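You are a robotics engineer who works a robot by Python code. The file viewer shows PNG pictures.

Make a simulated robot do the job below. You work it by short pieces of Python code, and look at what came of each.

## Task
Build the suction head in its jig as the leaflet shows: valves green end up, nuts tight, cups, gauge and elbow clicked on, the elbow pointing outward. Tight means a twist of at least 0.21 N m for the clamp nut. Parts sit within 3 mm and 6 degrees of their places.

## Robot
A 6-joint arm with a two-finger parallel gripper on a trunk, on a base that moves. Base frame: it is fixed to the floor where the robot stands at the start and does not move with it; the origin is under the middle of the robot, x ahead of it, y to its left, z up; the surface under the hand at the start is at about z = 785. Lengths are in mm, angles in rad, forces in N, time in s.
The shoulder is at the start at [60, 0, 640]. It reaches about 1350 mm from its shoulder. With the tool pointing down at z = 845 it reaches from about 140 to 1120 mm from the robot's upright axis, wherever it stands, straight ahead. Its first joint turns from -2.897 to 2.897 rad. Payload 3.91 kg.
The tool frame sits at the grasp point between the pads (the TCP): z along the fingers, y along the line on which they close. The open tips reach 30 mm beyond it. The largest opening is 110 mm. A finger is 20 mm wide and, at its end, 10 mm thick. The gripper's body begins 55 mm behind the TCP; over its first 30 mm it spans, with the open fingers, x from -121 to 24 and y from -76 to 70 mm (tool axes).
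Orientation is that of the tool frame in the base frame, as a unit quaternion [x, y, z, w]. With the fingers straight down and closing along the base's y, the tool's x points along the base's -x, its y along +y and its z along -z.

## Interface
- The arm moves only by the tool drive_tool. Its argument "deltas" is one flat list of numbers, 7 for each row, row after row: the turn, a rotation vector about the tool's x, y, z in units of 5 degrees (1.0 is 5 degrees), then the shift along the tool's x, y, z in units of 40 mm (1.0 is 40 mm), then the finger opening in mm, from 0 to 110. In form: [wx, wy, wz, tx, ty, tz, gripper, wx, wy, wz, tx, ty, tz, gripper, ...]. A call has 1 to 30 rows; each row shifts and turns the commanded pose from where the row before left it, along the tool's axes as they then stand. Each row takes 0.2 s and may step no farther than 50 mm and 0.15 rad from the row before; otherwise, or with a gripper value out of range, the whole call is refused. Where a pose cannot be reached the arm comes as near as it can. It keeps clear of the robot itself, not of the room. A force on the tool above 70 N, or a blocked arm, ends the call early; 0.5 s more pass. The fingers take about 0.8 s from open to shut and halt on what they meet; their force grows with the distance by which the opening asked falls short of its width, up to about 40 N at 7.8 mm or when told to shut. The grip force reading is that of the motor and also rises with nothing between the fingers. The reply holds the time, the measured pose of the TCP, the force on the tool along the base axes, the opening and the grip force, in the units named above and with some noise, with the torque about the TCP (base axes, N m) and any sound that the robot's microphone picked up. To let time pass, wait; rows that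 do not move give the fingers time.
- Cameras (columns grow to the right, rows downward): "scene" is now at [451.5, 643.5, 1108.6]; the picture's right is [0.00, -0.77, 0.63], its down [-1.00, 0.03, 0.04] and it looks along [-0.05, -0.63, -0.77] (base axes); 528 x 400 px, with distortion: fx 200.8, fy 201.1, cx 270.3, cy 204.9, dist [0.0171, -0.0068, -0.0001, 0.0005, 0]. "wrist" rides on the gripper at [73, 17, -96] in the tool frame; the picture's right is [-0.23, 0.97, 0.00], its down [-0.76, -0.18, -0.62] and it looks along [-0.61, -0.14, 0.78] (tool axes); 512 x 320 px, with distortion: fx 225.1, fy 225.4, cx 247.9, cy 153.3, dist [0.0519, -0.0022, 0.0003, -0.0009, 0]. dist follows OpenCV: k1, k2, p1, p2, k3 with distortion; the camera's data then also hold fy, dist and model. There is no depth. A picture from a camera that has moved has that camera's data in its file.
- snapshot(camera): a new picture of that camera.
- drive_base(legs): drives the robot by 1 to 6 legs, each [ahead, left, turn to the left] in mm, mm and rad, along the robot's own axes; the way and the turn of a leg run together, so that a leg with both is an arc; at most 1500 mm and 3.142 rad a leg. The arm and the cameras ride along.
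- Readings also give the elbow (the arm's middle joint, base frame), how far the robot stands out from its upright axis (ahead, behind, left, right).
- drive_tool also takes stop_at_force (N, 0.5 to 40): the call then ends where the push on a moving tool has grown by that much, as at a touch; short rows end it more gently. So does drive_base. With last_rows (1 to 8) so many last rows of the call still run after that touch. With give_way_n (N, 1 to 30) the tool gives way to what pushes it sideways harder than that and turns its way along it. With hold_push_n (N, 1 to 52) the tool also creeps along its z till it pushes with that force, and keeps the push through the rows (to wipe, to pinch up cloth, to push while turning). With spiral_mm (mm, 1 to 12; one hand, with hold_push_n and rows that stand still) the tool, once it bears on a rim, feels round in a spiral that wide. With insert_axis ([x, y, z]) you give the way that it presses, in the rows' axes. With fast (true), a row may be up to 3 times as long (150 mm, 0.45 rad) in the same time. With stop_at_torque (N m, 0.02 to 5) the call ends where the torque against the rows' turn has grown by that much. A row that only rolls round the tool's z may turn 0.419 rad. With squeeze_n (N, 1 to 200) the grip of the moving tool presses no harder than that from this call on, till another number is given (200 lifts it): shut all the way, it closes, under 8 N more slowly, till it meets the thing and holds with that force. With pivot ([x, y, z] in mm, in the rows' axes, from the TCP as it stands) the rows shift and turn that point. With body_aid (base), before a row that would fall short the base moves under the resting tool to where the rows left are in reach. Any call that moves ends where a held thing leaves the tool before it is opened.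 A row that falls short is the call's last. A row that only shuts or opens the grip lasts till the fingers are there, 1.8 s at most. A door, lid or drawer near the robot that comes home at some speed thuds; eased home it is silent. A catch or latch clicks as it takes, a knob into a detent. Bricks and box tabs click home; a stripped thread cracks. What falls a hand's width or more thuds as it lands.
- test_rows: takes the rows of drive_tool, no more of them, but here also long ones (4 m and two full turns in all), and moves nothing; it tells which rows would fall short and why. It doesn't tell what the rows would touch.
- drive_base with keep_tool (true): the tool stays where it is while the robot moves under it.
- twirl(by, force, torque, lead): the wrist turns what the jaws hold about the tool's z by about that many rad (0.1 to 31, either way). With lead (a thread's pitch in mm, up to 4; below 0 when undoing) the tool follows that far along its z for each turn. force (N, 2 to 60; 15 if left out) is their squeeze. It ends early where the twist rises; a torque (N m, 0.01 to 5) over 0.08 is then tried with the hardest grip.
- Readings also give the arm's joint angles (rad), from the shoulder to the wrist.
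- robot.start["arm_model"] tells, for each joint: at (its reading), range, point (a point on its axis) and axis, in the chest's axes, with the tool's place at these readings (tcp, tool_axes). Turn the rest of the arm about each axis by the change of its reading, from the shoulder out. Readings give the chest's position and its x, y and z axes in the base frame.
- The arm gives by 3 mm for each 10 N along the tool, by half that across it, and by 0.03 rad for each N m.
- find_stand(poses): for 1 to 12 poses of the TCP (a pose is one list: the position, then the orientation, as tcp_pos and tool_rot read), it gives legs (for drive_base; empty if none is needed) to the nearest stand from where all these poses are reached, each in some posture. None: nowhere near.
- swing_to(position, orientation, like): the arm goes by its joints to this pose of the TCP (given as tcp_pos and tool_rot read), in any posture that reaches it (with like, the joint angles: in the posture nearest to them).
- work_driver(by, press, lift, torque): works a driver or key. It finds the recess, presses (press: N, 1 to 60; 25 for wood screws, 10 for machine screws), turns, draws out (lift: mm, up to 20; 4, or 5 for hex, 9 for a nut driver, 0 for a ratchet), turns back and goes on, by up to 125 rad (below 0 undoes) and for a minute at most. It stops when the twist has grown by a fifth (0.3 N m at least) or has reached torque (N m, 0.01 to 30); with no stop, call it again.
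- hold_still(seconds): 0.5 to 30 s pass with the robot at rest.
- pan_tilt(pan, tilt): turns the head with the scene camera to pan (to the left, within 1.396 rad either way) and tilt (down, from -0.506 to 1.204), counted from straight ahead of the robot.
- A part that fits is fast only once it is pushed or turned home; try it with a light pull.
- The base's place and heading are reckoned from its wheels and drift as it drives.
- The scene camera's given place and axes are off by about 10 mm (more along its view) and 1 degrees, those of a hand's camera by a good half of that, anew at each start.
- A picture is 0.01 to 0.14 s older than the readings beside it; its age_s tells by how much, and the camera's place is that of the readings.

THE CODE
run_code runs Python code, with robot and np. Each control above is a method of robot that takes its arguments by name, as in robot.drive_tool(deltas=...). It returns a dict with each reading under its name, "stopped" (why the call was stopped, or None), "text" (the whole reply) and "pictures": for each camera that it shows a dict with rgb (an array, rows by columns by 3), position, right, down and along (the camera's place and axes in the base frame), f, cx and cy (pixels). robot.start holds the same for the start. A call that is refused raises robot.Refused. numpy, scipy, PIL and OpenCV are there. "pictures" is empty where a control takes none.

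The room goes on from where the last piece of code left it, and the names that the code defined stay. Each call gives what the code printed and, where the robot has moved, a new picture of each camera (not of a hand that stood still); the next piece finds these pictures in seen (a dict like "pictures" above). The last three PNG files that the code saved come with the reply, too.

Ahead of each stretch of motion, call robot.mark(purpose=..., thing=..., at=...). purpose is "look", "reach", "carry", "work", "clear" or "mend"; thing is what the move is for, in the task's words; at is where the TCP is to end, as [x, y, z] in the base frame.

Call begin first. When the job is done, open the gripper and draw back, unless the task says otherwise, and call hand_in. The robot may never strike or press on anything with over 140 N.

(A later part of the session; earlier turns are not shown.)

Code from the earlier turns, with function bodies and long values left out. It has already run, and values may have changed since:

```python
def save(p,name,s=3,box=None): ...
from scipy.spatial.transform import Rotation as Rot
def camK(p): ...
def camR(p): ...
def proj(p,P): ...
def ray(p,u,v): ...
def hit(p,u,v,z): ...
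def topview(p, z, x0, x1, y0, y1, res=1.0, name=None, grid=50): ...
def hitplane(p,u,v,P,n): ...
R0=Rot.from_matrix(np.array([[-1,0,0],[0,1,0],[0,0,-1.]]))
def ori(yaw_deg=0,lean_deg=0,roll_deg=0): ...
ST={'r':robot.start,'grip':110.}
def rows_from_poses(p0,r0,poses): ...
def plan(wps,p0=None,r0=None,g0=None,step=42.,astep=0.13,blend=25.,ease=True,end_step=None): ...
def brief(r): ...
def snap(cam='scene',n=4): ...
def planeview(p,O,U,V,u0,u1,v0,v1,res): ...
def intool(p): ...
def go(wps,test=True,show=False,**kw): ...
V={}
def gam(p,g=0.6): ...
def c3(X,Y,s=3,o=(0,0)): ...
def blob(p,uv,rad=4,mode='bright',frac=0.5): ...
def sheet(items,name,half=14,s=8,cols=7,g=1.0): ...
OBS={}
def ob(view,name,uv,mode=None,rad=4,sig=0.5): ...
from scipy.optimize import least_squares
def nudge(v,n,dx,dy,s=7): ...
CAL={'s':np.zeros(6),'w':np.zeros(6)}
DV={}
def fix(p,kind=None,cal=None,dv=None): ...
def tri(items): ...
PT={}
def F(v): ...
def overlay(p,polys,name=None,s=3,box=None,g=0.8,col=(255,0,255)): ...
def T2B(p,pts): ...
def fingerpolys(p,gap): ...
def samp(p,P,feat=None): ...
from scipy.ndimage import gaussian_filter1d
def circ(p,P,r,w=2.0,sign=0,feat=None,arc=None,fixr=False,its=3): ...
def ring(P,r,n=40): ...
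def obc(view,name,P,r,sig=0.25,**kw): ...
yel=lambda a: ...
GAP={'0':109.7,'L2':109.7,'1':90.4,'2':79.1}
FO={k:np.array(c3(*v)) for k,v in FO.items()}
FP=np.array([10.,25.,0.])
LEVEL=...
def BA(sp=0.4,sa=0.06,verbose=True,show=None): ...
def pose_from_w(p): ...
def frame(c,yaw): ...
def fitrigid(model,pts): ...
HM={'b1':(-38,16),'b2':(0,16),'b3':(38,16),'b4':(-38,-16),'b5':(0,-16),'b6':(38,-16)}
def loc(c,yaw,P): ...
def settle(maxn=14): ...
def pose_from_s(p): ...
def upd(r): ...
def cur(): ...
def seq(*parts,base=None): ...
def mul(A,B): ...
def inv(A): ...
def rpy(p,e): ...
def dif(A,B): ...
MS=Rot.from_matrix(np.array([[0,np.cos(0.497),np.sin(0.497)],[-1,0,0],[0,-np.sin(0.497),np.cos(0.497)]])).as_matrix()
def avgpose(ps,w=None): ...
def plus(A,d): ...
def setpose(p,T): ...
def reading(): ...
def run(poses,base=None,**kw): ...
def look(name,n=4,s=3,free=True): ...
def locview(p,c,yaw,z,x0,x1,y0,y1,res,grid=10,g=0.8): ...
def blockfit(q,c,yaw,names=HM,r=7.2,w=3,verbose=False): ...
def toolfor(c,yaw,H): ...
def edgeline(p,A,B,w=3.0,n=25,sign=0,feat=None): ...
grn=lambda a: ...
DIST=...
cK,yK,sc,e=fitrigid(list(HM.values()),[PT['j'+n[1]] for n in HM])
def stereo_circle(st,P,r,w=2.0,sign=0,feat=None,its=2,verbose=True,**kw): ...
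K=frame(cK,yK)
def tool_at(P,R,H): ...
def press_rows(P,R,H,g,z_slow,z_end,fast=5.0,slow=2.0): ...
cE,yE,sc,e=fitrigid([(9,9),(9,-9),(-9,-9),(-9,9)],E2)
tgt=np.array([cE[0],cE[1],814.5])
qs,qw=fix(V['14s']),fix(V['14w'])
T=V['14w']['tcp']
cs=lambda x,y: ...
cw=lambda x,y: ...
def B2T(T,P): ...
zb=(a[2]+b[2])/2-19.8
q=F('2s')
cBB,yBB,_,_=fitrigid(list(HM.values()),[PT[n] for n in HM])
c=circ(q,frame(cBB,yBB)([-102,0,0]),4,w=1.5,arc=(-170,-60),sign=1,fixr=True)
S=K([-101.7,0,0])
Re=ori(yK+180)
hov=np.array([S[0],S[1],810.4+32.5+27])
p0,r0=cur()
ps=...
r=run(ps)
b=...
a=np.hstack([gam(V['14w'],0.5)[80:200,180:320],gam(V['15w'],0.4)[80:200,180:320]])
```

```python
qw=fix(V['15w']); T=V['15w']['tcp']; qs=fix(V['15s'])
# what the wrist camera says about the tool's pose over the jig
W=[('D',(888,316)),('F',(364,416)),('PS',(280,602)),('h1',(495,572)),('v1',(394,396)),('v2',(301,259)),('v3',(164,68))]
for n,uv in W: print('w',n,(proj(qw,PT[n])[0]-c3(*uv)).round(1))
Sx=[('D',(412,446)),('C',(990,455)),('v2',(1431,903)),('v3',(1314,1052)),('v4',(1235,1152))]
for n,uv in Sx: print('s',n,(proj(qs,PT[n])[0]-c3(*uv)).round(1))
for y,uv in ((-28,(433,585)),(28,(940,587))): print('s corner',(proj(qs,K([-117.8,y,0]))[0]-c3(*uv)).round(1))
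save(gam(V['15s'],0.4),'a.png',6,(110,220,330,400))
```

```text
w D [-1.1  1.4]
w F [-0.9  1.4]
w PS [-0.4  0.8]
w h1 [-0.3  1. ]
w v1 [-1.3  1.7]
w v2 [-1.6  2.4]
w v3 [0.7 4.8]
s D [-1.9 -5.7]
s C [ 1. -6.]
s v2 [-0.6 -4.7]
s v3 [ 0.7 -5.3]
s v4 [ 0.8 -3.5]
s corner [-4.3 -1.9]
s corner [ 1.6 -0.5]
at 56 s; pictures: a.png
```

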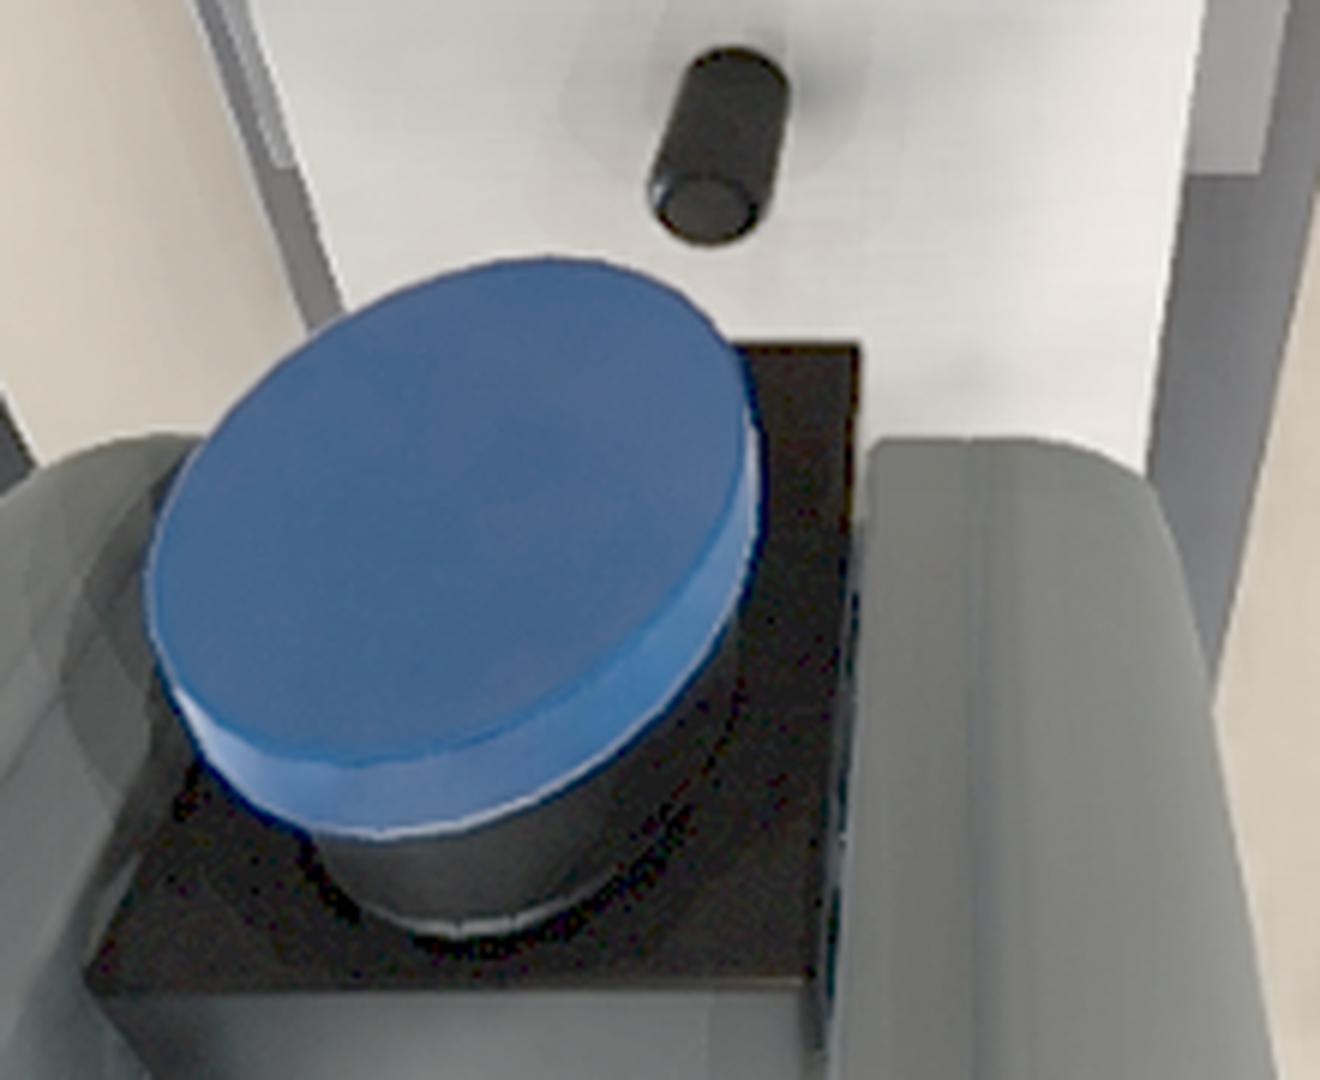

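```python
CAL['t']=CAL['s'].copy(); KIND={'s':'t'}
def kindof(p): return p.get('kind') or ('s' if p['rgb'].shape[1]==528 else 'w')
def fix(p,kind=None,cal=None,dv=None):
    c=(cal or CAL)[kindof(p)]; R=camR(p).T
    pos=np.array(p['position'])+R@c[:3]; R2=R@Rot.from_rotvec(np.radians(c[3:])).as_matrix()
    q=dict(p)
    if dv is not None:
        t=p['tcp'][0]; Qr=Rot.from_rotvec(np.radians(dv[3:])); Q=Qr.as_matrix(); pos=t+Q@(pos-t)+dv[:3]; R2=Q@R2; q['tcp']=(t+dv[:3],Qr*p['tcp'][1])
    q['position']=pos; q['right'],q['down'],q['along']=R2.T; return q
V['15s']['kind']='t'
TO={}  # marks that ride with the tool: (view,name)->(uv,sig)
cs=lambda x,y:np.array(c3(x,y,6,(110,220))); cw=lambda x,y:np.array(c3(x,y,10,(200,80)))
for n,a,b,w in (('e1',(853,315),(861,343),None),('e2',(778,958),(806,989),(386,620)),('e3',(48,960),(85,981),(630,580))):
    TO[('14s',n)]=(cs(*a),0.4); TO[('15s',n)]=(cs(*b),0.4)
    if w: TO[('14w',n)]=(cw(*w),0.8)
TP={'e1':(np.array([-8.5,-8.8,32.2]),0.5),'e2':(np.array([-8.5,-8.8,12.4]),0.5),'e3':(np.array([-8.5,8.6,12.4]),0.5),'cap':(np.array([-19.,0,19.5]),2.0)}
# blue cap: a circle in an upright plane; fit its face outline in both views
def capfit(q,x):
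    T=q['tcp']; th=np.radians(np.arange(0,360,6.)); D=np.stack([0*th,np.cos(th),np.sin(th)],1); c=np.array([x,0,19.3]); r=7.0
    for it in range(4):
        rs=r+np.linspace(-1.2,1.2,81)/(1+it*0.7); P=c+D[:,None,:]*rs[None,:,None]
        a,ok=samp(q,T2B(q,P.reshape(-1,3)).reshape(P.shape),lambda a:np.sqrt(a))
        m=np.linalg.norm(gaussian_filter1d(a,2,axis=1,order=1),axis=2); E=(c+D*rs[m.argmax(1)][:,None])[:,1:]
        sel=(np.sin(th)>-0.1)|(np.cos(th)>0.9)
        s=least_squares(lambda v:np.linalg.norm(E[sel]-v[:2],axis=1)-v[2],[c[1],c[2],r],loss='cauchy',f_scale=0.05); c[1:]=s.x[:2]; r=s.x[2]
    return c,r,np.median(np.abs(s.fun))
for v in ('14s','15s'):
    q=fix(V[v]); c,rr,e=capfit(q,-18.5); print(v,c,rr,e); TO[(v,'cap')]=(proj(q,T2B(q,c))[0],0.4)
TO[('14s','f1')]=(cs(866,411),0.5);TO[('15s','f1')]=(cs(874,439),0.5); TP['f1']=(np.array([-9.5,-9.5,27.1]),0.5)
for n,uv in W: ob('15w',n,c3(*uv),sig=0.5 if n[0]!='v' else 0.8)
for n,uv in Sx: ob('15s',n,c3(*uv),sig=0.5 if n[0]!='v' else 0.8)
ob('15s','k1',c3(433,585));ob('15s','k2',c3(940,587));ob('15w','k1',c3(861,323),sig=0.6);ob('6s','k1',c3(848,1086));ob('6s','k2',c3(680,1086))
ob('6s','k3',c3(559,309));ob('6s','k4',c3(920,319));ob('11s','k3',c3(401,598));ob('11s','k4',c3(943,603));ob('6w','k3',c3(841,324),sig=0.6);ob('6w','k4',c3(682,356),sig=0.6)
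for n,uv in (('A',(397,453)),('B',(1002,465))): ob('11s',n,c3(*uv))
for n,uv in (('A',(884,320)),('E',(1267,154)),('v6',(1203,139))): ob('11w',n,c3(*uv),sig=0.6)
obc('11w','j6',K([38,-16,0]),7.2,w=1.5,sign=1,fixr=True,sig=0.3); obc('15w','j1',K([-38,16,0]),7.2,w=2.5,sign=1,fixr=True,sig=0.3)
LEVEL[-1]+=['k1','k2','k3','k4']; DIST+=[('k1','k2',56),('k3','k4',56)]
for k in [k for k in OBS if k[1] in 'CD' and k[0] in ('1s','6s','0s','L2s','0w')]: OBS[k]=(OBS[k][0],max(OBS[k][1],0.9))
def BA(sp=0.5,sa=0.08,verbose=True,show=None,nfev=15):
    names=sorted({n for v,n in OBS if sum(1 for a,b in OBS if b==n)>=2})
    views=sorted({v for v,n in OBS if n in names}); stations=sorted({v[:-1] for v in views}); ns=len(stations); kinds=list(CAL); nk=6*len(kinds); tn=sorted(TP)
    x0=np.concatenate([CAL[k] for k in kinds]+[FP]+[DV.get(s,np.zeros(6)) for s in stations]+[TP[n][0] for n in tn]+[tri([(F(v),OBS[(v,m)][0]) for v,m in OBS if m==n]) for n in names])
    per={v:[n for vv,n in OBS if vv==v and n in names] for v in views}; idx={n:i for i,n in enumerate(names)}
    ov={v:(np.array([OBS[(v,n)][0] for n in per[v]]),np.array([OBS[(v,n)][1] for n in per[v]])[:,None],[idx[n] for n in per[v]]) for v in views}
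    fv=sorted({k[0] for k in FO}); tv=sorted({k[0] for k in TO}); o1=nk+3+6*ns; o2=o1+3*len(tn)
    def unpack(x): return dict(zip(kinds,x[:nk].reshape(-1,6))),x[nk:nk+3],dict(zip(stations,x[nk+3:o1].reshape(-1,6))),dict(zip(tn,x[o1:o2].reshape(-1,3))),x[o2:].reshape(-1,3)
    def res(x,det=False):
        cal,fp,dv,tp,P=unpack(x); out=[];D={}
        for v in views:
            q=fix(V[v],None,cal,dv[v[:-1]]); uv,sg,ii=ov[v]; e=proj(q,P[ii])-uv; D[v]=e; out.append((e/sg).ravel())
        for v in fv:
            ks=[k for k in FO if k[0]==v]; q=fix(V[v],None,cal)
            e=proj(q,T2B(q,[(k[1]*fp[0],k[2]*(GAP[v[:-1]]/2+fp[2]),fp[1]) for k in ks]))-np.array([FO[k] for k in ks]); D['f'+v]=e; out.append(e.ravel()/(1.0 if v[-1]=='s' else 0.6))
        for v in tv:
            ks=[k for k in TO if k[0]==v]; q=fix(V[v],None,cal); e=proj(q,T2B(q,[tp[k[1]] for k in ks]))-np.array([TO[k][0] for k in ks]); D['t'+v]=e; out.append((e/np.array([TO[k][1] for k in ks])[:,None]).ravel())
        out+= [cal['s']/[8,8,15,1,1,1],cal['w']/[5,5,7,.6,.6,.6],(fp-[10,28,0])/[1,5,0.5]]+[(cal[k]-cal['s'])/[5,5,5,2,2,2] for k in kinds if k not in 'sw']+[d/[sp,sp,sp,sa,sa,sa] for d in dv.values()]+[(tp[n]-TP[n][0])/TP[n][1] for n in tn]
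        for g in LEVEL:
            z=P[[idx[n] for n in g if n in idx],2]
            if len(z)>1: out.append((z-z.mean())/0.15)
        for a,b,d in DIST:
            if a in idx and b in idx: out.append([(np.linalg.norm(P[idx[a]]-P[idx[b]])-d)/0.1])
        return D if det else np.concatenate(out)
    s=least_squares(res,x0,loss='soft_l1',f_scale=2.0,max_nfev=nfev)
    cal,fp,dv,tp,P=unpack(s.x); CAL.update(cal); DV.update(dv); PT.update(dict(zip(names,P))); FP[:]=fp
    sd=np.sqrt(np.diag(np.linalg.inv(s.jac.T@s.jac)))
    for i,k in enumerate(kinds): print('cal',k,cal[k].round(2),'+-',sd[6*i:6*i+6].round(2))
    print('finger',fp.round(2),{n:v.round(2).tolist() for n,v in tp.items()})
    D=res(s.x,True)
    for v in views: print(v,'rms %.2f'%np.sqrt((D[v]**2).mean()),dv[v[:-1]].round(2),[(n,e.round(1).tolist()) for n,e in zip(per[v],D[v]) if np.abs(e).max()>1.0])
    print([(k,round(float(np.sqrt((e**2).mean())),2)) for k,e in D.items() if k[0] in 'ft'])
    if verbose:
        for n in names:
            if show is None or n in show: print(n,PT[n].round(2),loc(cK,yK,PT[n]).round(2))
import time; t0=time.time(); BA(show=['A','B','C','D','k1','k2','k3','k4','j1','j6','v1','v2','v3','v4','v5','v6','brass']); print(time.time()-t0)
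```

```text
14s [-18.5          0.1645899   19.55781884] 7.172409627926714 0.047233210664433756
15s [-18.5         -0.95135242  18.39380845] 6.7612906553477625 0.04079308511358448
11w j6 [278.4 221.7 810.4] r 7.20 res 0.05
15w j1 [291.  302.3 810.4] r 7.20 res 0.05
cal s [12.19 -1.   28.05 -0.25  1.12 -0.73] +- [0.11 0.17 0.26 0.07 0.06 0.06]
cal w [-2.94  4.46 -8.93 -0.48  1.01  0.28] +- [0.22 0.35 0.31 0.09 0.06 0.06]
cal t [11.99 -2.13 27.34  0.04  0.63 -0.91] +- [0.18 0.25 0.3  0.23 0.16 0.17]
finger [ 9.54 27.06  0.8 ] {'cap': [-19.61, -0.4, 18.64], 'e1': [-8.52, -8.95, 32.27], 'e2': [-8.34, -8.79, 12.41], 'e3': [-8.75, 8.52, 12.31], 'f1': [-9.48, -9.79, 27.15]}
0s rms 0.24 [ 0.01  0.07  0.26 -0.03  0.01  0.02] []
0w rms 0.47 [ 0.01  0.07  0.26 -0.03  0.01  0.02] [('g2', [-1.4, 0.0])]
11s rms 0.27 [-0.16 -0.43  0.23  0.01  0.    0.01] []
11w rms 0.28 [-0.16 -0.43  0.23  0.01  0.    0.01] []
15s rms 0.44 [0.67 0.21 0.62 0.02 0.02 0.09] [('v2', [-1.1, -0.3])]
15w rms 0.65 [0.67 0.21 0.62 0.02 0.02 0.09] [('v2', [-0.7, 1.3]), ('v3', [0.9, 2.0])]
1s rms 0.41 [-0.25  0.1   0.09 -0.01  0.03  0.01] [('D', [1.0, 0.0]), ('v4', [-0.2, 1.0])]
1w rms 0.24 [-0.25  0.1   0.09 -0.01  0.03  0.01] []
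2s rms 0.08 [-0.05 -0.1  -0.18  0.02 -0.01 -0.01] []
2w rms 0.11 [-0.05 -0.1  -0.18  0.02 -0.01 -0.01] []
5bw rms 0.90 [-0.52  0.13 -0.88  0.04 -0.06 -0.05] [('v3', [0.2, 3.6]), ('v4', [0.1, 1.2])]
6s rms 0.35 [ 0.29  0.08 -0.38  0.    0.03 -0.02] [('v6', [1.5, -0.1])]
6w rms 0.40 [ 0.29  0.08 -0.38  0.    0.03 -0.02] [('v5', [1.0, 0.8])]
L2s rms 0.20 [ 0.06 -0.08  0.11 -0.02 -0.01  0.  ] []
L2w rms 0.16 [ 0.06 -0.08  0.11 -0.02 -0.01  0.  ] []
[('f1s', 0.41), ('f1w', 0.62), ('f2s', 0.81), ('f2w', 0.75), ('f6s', 0.59), ('fL2w', 0.52), ('t14s', 0.4), ('t14w', 1.0), ('t15s', 0.4)]
A [349.18 145.93 790.74] [127.15  36.48 -19.65]
B [276.86 129.23 790.72] [127.18 -37.74 -19.67]
C [291.75 395.48 790.72] [-128.92   36.58  -19.67]
D [219.18 378.4  790.73] [-128.57  -37.98  -19.65]
brass [307.92 163.   819.04] [101.26   0.11   8.65]
j1 [292.06 302.51 809.92] [-38.25  15.99  -0.47]
j6 [278.01 221.19 810.03] [ 37.84 -15.97  -0.36]
k1 [231.12 370.39 809.87] [-118.09  -28.15   -0.51]
k2 [285.46 383.73 809.87] [-118.88   27.8    -0.52]
k3 [338.8  153.5  809.94] [117.45  28.07  -0.45]
k4 [284.3  140.77 809.93] [117.61 -27.9   -0.46]
v1 [361.36 392.42 811.81] [-110.3   103.72    1.43]
v2 [370.79 353.61 811.85] [-70.36 104.18   1.46]
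v3 [379.72 314.6  811.83] [-30.34 104.12   1.44]
v4 [388.65 276.43 811.75] [  8.86 104.25   1.36]
v5 [397.54 237.17 811.75] [ 49.11 104.1    1.36]
v6 [406.67 198.14 811.85] [ 89.19 104.23   1.46]
11.93658995628357
at 56 s; pictures: none, as the robot has not moved
```

```python
_look=look
def look(name,n=4,s=3,free=True):
    _look(name,n,s,free); V[name+'s']['kind']='t'
cK,yK,sc,e=fitrigid(list(HM.values()),[PT['j'+n[1]] for n in HM]); print('block',cK,yK,sc,e); K=frame(cK,yK)
qs,qw=F('15s'),F('15w'); T=qs['tcp']; ST['pose']=T
c=circ(qs,K([-101.7,0,0]),3.7,w=1.2,arc=(30,170),sign=1); print('stub base s',loc(cK,yK,c[0]).round(2),c[1:])
c=circ(qw,K([-101.7,0,0]),3.7,w=1.2,arc=(-150,-10),sign=1); print('stub base w',loc(cK,yK,c[0]).round(2),c[1:])
for h in (8,9,10,11): print(h,loc(cK,yK,hit(qs,*cs(708,207),cK[2]+h)).round(2))
HE=np.array([-0.1,-0.05,32.3]); print('elbow bottom',loc(cK,yK,T[0]+T[1].apply(HE)).round(2),(T[1]*R0.inv()).as_euler('xyz',degrees=True))
overlay(qs,[ring(K([-102,0,0]),3.5),ring(K([-102,0,9]),2.5)],'a.png',12,(190,210,270,280),g=0.5);
```

```text
block [285.04195749 261.83173739 809.96920809] -76.98551735357148 1.0001534595459143 0.0480889240962199
stub base s [-102.38   -0.14    0.  ] (np.float64(3.335340365903038), 0.018781121367919207)
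stub base w [-101.8    -0.07    0.  ] (np.float64(2.9565256927451027), 0.030743647114620742)
8 [-100.17   -0.57    8.  ]
9 [-101.08   -0.31    9.  ]
10 [-101.99   -0.05   10.  ]
11 [-102.9    0.2   11. ]
elbow bottom [-101.38    0.77   26.17] [ -0.10189644  -0.04257092 103.03058957]
at 56 s; pictures: a.png
```

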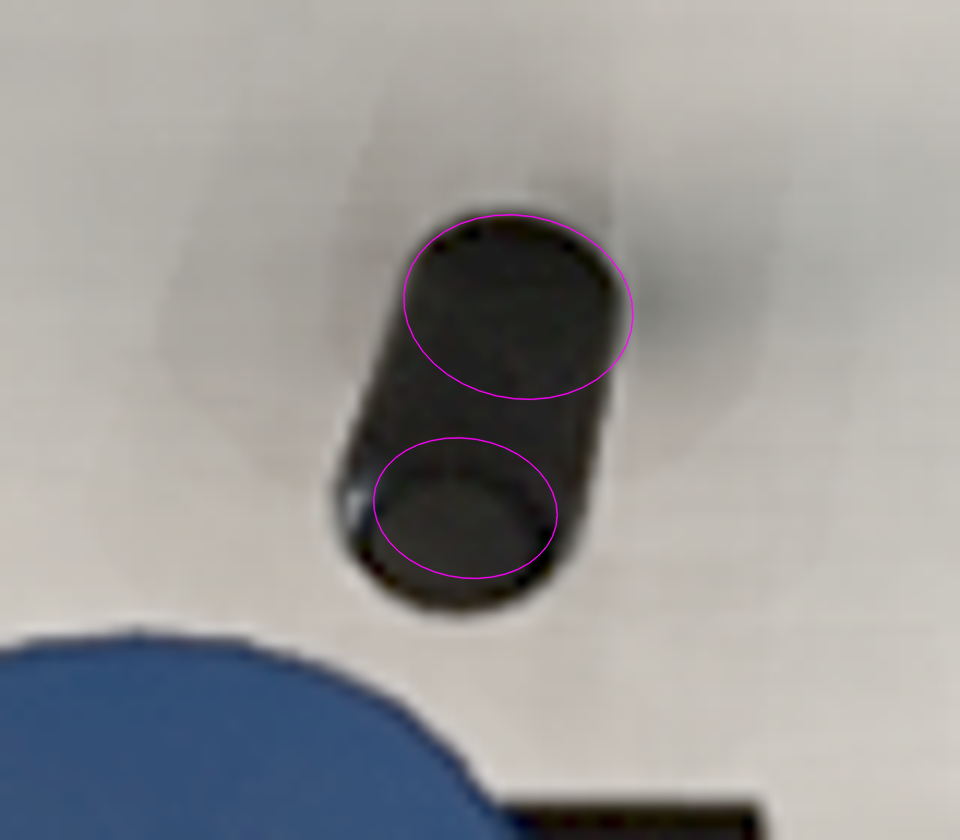

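```python
P=K([-102.2,-0.1,0]); Re=ori(yK+180)
robot.mark(purpose='work',thing='elbow',at=tool_at([P[0],P[1],810],Re,HE).tolist())
r=run(press_rows(P,Re,HE,6,822,800),stop_at_force=24)
look('16',s=0,free=False); T=V['16w']['tcp']; print('elbow bottom',loc(cK,yK,T[0]+T[1].apply(HE)))
save(gam(V['16s'],0.6),'s.png',4,(60,180,420,400))
```

```text
t 59.1 tcp [261.7 362.4 843.4] rpy [ -0.07   0.09 102.91] F [0.6, -1.0, 1.3] T [-0.04, 0.08, 0.01] gap 17.3 gf 40.5 stop stopped in row 14: the force on the tool changed by as much as was asked; the commanded pose now lies on the row's line, as far along as the tool got
    joints allow a turn about the tool's z of: [3.665, -2.269] | heard: snap | stopped in row 14: the force on the tool changed by as much as was asked; the commanded pose now lies on the row's line, as far along as the tool got
    read-aim [-0.2   1.12 11.1  -0.07 -0.09 -0.1 ]
pose [261.63 361.7  842.99] rpy [ -0.04   0.06 102.92] spread [0.3 1.4 1.1]
elbow bottom [-102.64315363   -0.24401095    0.71742364]
at 59 s; pictures: scene, wrist, s.png
```

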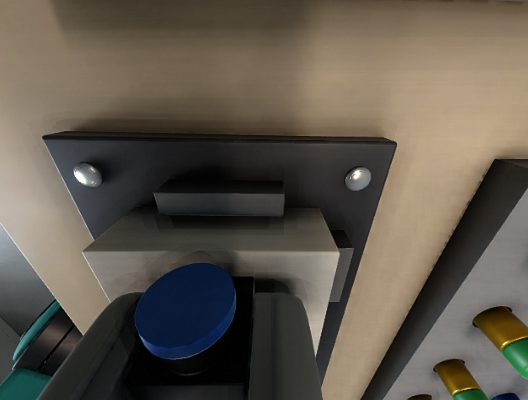

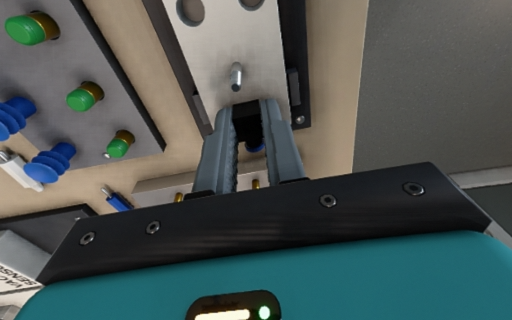

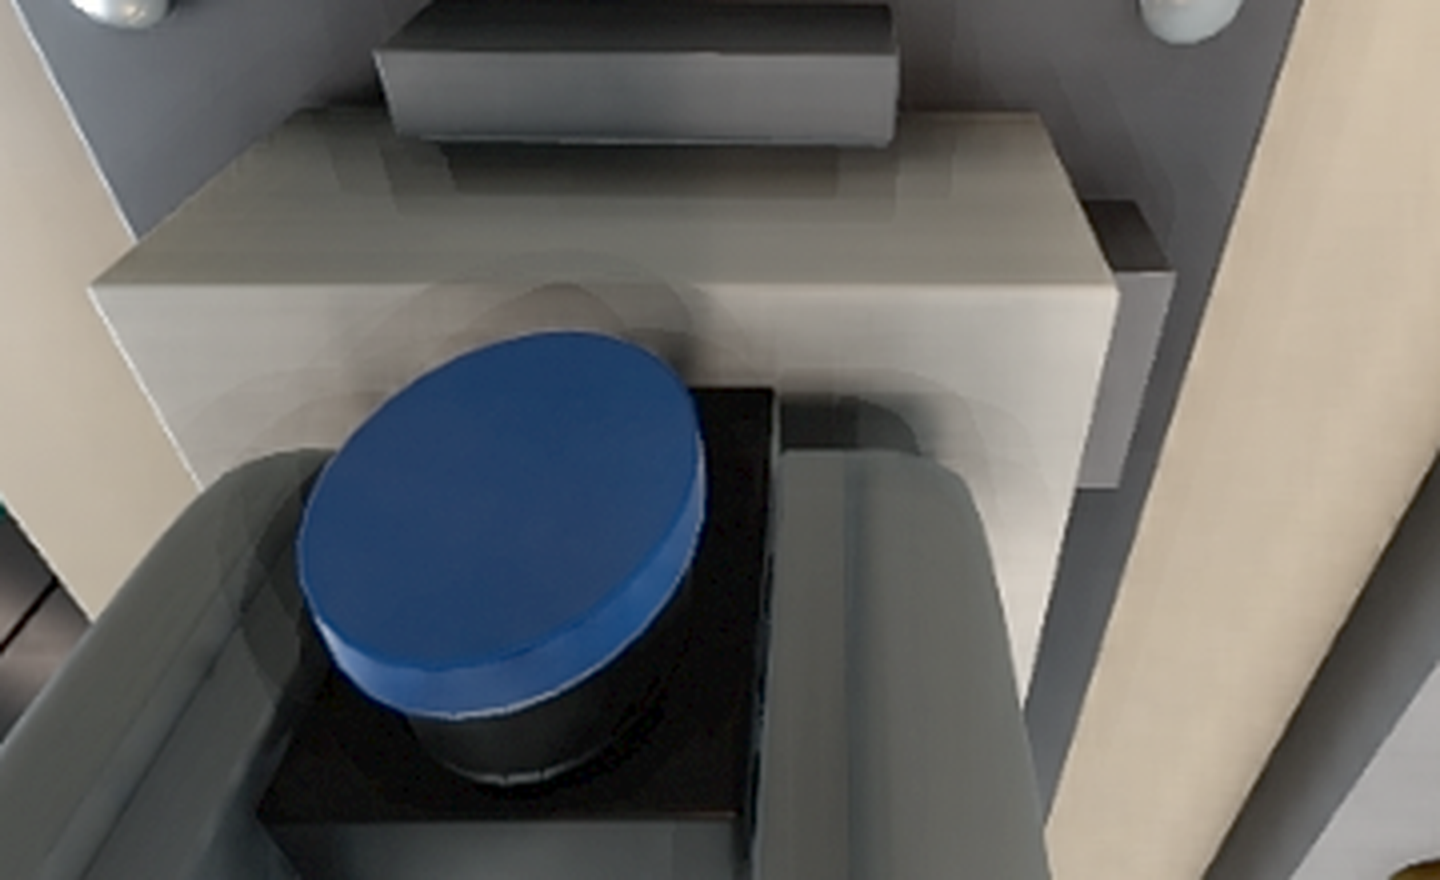

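```python
qs=fix(V['16s']); T=V['16s']['tcp']
d=np.mean([PT[n]-hit(qs,*c3(*uv,1),PT[n][2]) for n,uv in (('D',(87.5,174.5)),('C',(358.5,178.7)))],0); print('pose offset by screws',d)
Rv=ori(yK+180); p0,r0=cur(); v=PT['v1']; hov=np.array([v[0],v[1],852])
robot.mark(purpose='clear',thing='elbow',at=(p0+[0,0,30]).tolist())
r=run(seq(('g',28)))
robot.mark(purpose='reach',thing='valve 1',at=hov.tolist())
r=run(seq(('m',[(p0+[0,0,34],Rv,28),(hov+[0,0,20],Rv,26),(hov,Rv,26)],dict(step=30,end_step=6,blend=14)),('w',1)))
look('17')
```

```text
pose offset by screws [-0.14614843  0.22052309  0.        ]
t 60.1 tcp [261.5 362.7 843.4] rpy [ -0.07   0.09 103.07] F [0.7, 0.1, -0.5] T [0.0, 0.02, 0.02] gap 28.3 gf 0.0 stop None
    mean force: [0.03, -0.3, 0.15] | joints allow a turn about the tool's z of: [3.665, -2.269]
    read-aim [-0.13  1.    0.41 -0.03 -0.03  0.15]
t 62.3 tcp [362.1 392.3 851.9] rpy [ -0.18  -0.14 102.91] F [1.7, 0.2, -0.4] T [0.01, -0.01, 0.02] gap 26.4 gf 0.0 stop None
    joints allow a turn about the tool's z of: [3.84, -2.094]
    read-aim [ 0.74 -0.12 -0.1   0.18 -0.14 -0.1 ]
pose [361.52 391.1  852.13] rpy [ -0.18  -0.08 102.93] spread [1.1 2.3 1.2]
at 62 s; pictures: scene, wrist, s.png, w.png
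```

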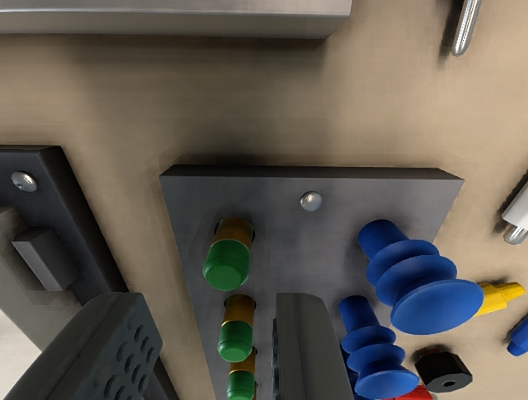

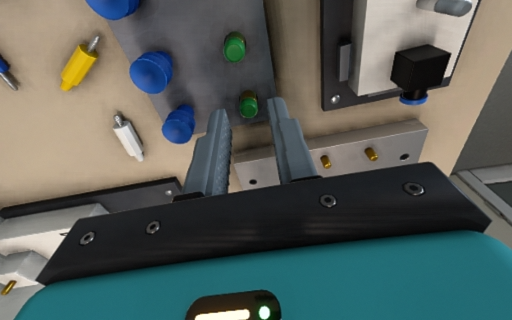

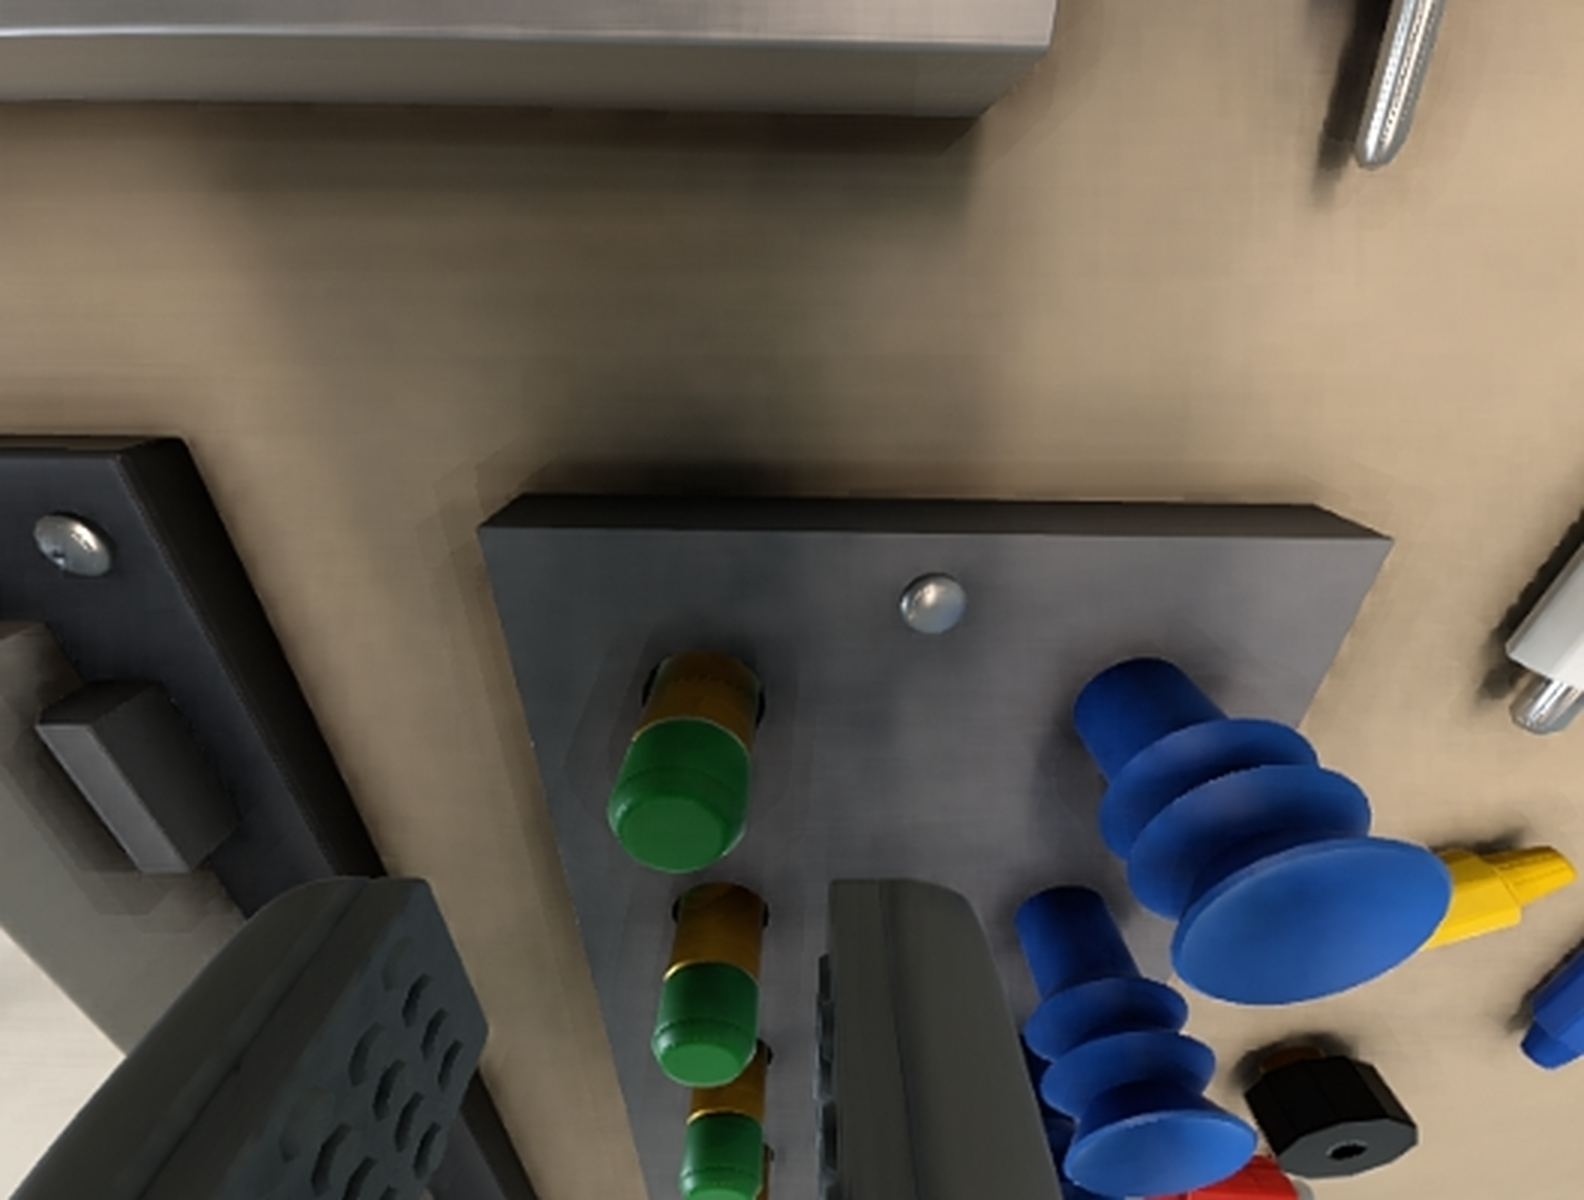

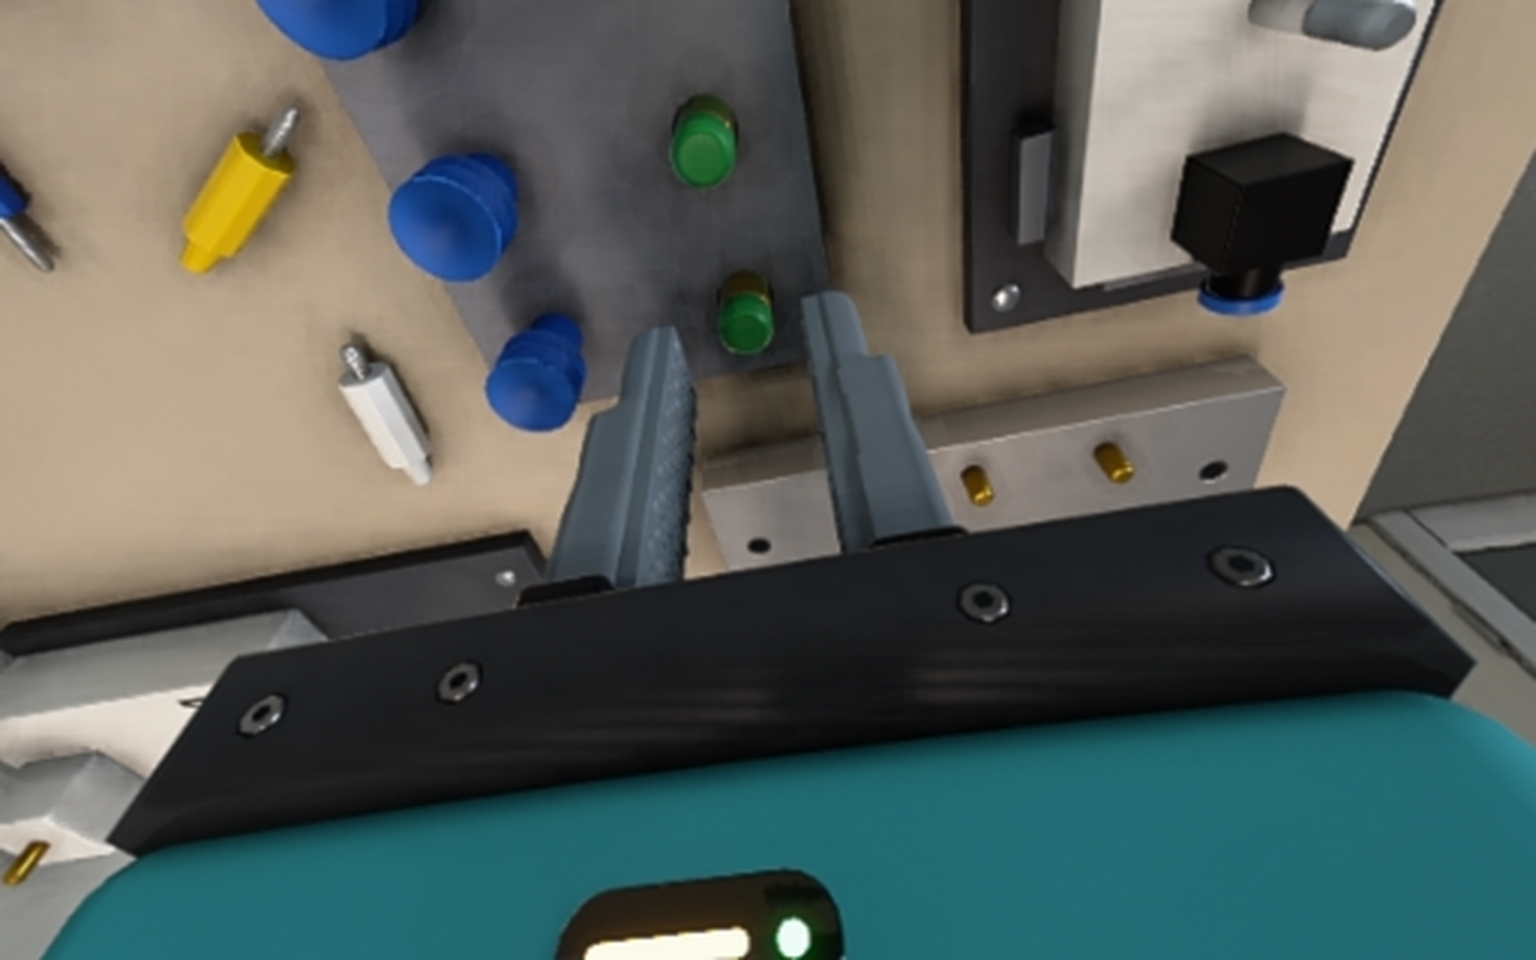

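```python
def relocate(st,marks,sp=1.0,sa=0.12,verbose=True):
    """marks: list of (cam,P3d,uv,sig). Shifts the station's pose so that they agree."""
    def res(x):
        q={c:fix(V[st+c],dv=x) for c in 'sw'}
        return np.concatenate([(proj(q[c],P)[0]-np.array(uv))/sg for c,P,uv,sg in marks]+[x/[sp,sp,sp,sa,sa,sa]])
    s=least_squares(res,np.zeros(6),loss='soft_l1',f_scale=1.5)
    T=plus(V[st+'w']['tcp'],s.x); setpose(V[st+'s'],T); setpose(V[st+'w'],T); ST['pose']=T
    if verbose: print('relocated by',s.x.round(2),'res',(np.linalg.norm(s.fun[:-6].reshape(-1,2),axis=1)*[m[3] for m in marks]).round(1))
    return T
T=relocate('17',[('s',PT['C'],c3(73,544),.5),('s',PT['F'],c3(933,603),.5),('w',PT['C'],c3(1006,297),.4),('w',PT['h1'],c3(759,545),.5),('w',PT['h2'],c3(1213,470),.5),('w',PT['PS'],c3(507,577),.6),('w',PT['k2'],c3(1074,287),.5)])
qs,qw=fix(V['17s']),fix(V['17w'])
for a,b in (((672,833),(746,328)),((702,1062),(704,154))):
    P=tri([(qs,c3(*a)),(qw,c3(*b))]); print(P.round(2),loc(cK,yK,P).round(2))
print('blue1',tri([(qs,c3(1322,927)),(qw,c3(531,393))]),'blue2',tri([(qs,c3(1162,1156)),(qw,c3(446,227))]))
for z in (793,794,795): print('tray',z,[loc(cK,yK,hit(qs,*c3(*uv),z)).round(1) for uv in ((479,527),(1393,539))])
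for z in (781,782,783): print('tray bottom',z,[loc(cK,yK,hit(qs,*c3(*uv),z)).round(1) for uv in ((523,493),(1314,505))])
q=F('2s')
for d in (14,16,18): 
    c=circ(q,PT['b6']-[0,0,d],7.2,w=1.5,arc=(-170,10)); print(d,(c[0]-PT['b6']).round(2),c[1:])
v=PT['v1']
overlay(qs,[ring([v[0],v[1],811.8],5),ring([v[0],v[1],809.8],6.7),ring([v[0],v[1],802],6.7),ring([v[0],v[1],794],6.7),ring([v[0],v[1],794],7.2)],'a.png',10,(185,200,275,300),g=0.6);
```

```text
relocated by [-0.12 -0.38 -0.6   0.07 -0.09 -0.08] res [1.1 3.1 1.  0.4 0.8 0.8 1.1]
[361.23 391.46 812.51] [-109.14  103.43    2.55]
[370.01 352.91 812.78] [-69.6  103.3    2.81]
blue1 [412.89583449 404.1801621  821.85287877] blue2 [421.33540007 364.66279572 821.74333738]
tray 793 [array([-132.1,   81.8,  -17. ]), array([-132. ,  177.8,  -17. ])]
tray 794 [array([-132.4,   82.3,  -16. ]), array([-132.4,  176.8,  -16. ])]
tray 795 [array([-132.8,   82.9,  -15. ]), array([-132.7,  175.7,  -15. ])]
tray bottom 781 [array([-132. ,   81.4,  -29. ]), array([-131.8,  178.4,  -29. ])]
tray bottom 782 [array([-132.4,   81.8,  -28. ]), array([-132.1,  177.5,  -28. ])]
tray bottom 783 [array([-132.7,   82.3,  -27. ]), array([-132.5,  176.7,  -27. ])]
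14 [  0.36   0.81 -14.  ] (np.float64(7.990610699913164), 0.07850188886113685)
16 [  0.45   0.63 -16.  ] (np.float64(8.13215175516029), 0.07489473030580562)
18 [  0.32  -0.36 -18.  ] (np.float64(7.569832194607521), 0.06845351212448714)
at 62 s; pictures: a.png
```

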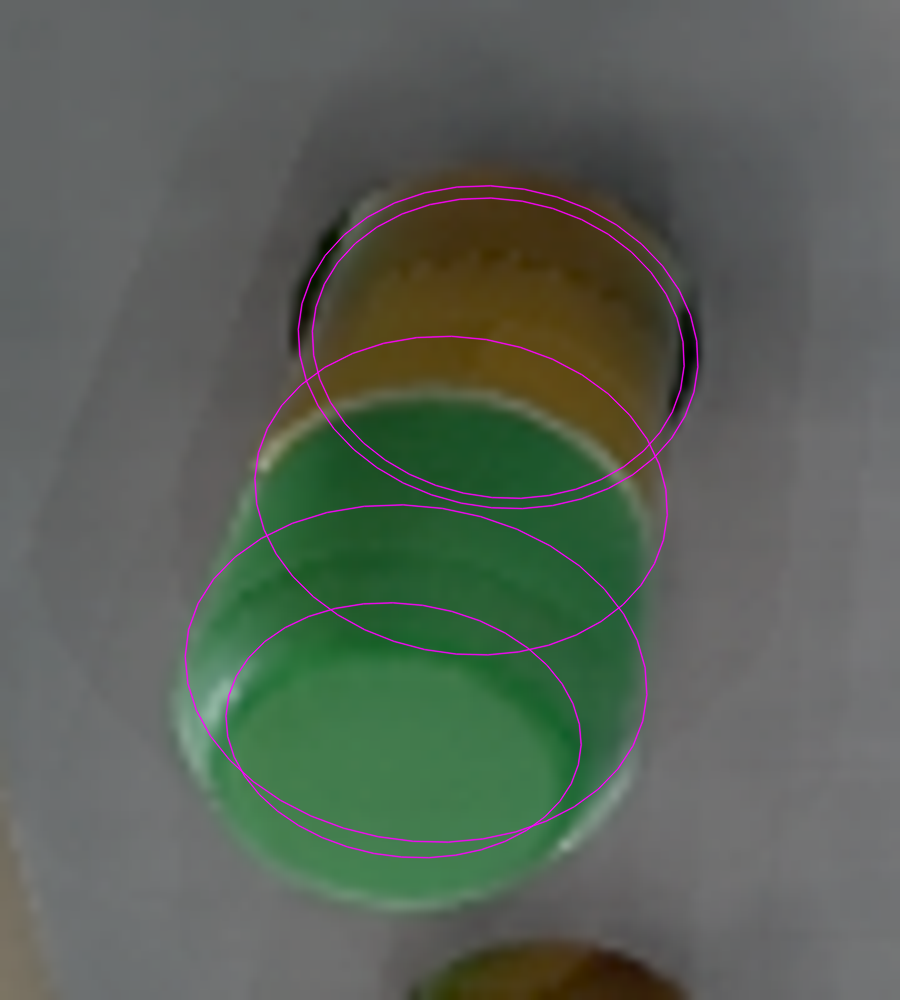

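```python
Rv=ori(yK+180); tgt=np.array([361.2,391.5,830.6])
robot.mark(purpose='reach',thing='valve 1',at=tgt.tolist())
r=run(seq(('m',[(tgt,Rv,22)],dict(step=12,end_step=4)),('g',14),('g',4)))
assert 11<r['finger_gap']<15
H=K([-38,-16,0]); hov=np.array([H[0],H[1],872]); p0,r0=cur()
robot.mark(purpose='carry',thing='valve 1',at=hov.tolist())
r=run(seq(('m',[(p0+[0,0,52],Rv,4),(hov+[0,0,10],Rv,4),(hov,Rv,4)],dict(step=30,end_step=5,blend=18)),('w',1)))
look('18')
```

```text
t 64.3 tcp [361.1 391.4 830.5] rpy [  0.02   0.16 102.98] F [0.5, 0.8, 0.8] T [0.0, -0.01, -0.01] gap 12.0 gf 28.7 stop None
    mean force: [-0.1, 0.07, 0.2] | joints allow a turn about the tool's z of: [3.84, -2.094]
    read-aim [-0.1  -0.1  -0.1  -0.16 -0.02 -0.03]
t 67.0 tcp [260.5 293.4 873.1] rpy [  0.09   0.07 102.98] F [0.4, -0.2, -0.7] T [0.0, 0.01, -0.01] gap 12.0 gf 28.5 stop None
    joints allow a turn about the tool's z of: [3.84, -2.094]
    read-aim [-0.4  -1.85  1.1  -0.09  0.07 -0.03]
pose [260.89 294.15 872.93] rpy [  0.09   0.07 103.  ] spread [0.6 1.1 0.8] meas-cmd [-0.99 -1.69  0.77  0.2   0.   -0.24]
at 67 s; pictures: scene, wrist, s.png, w.png
```

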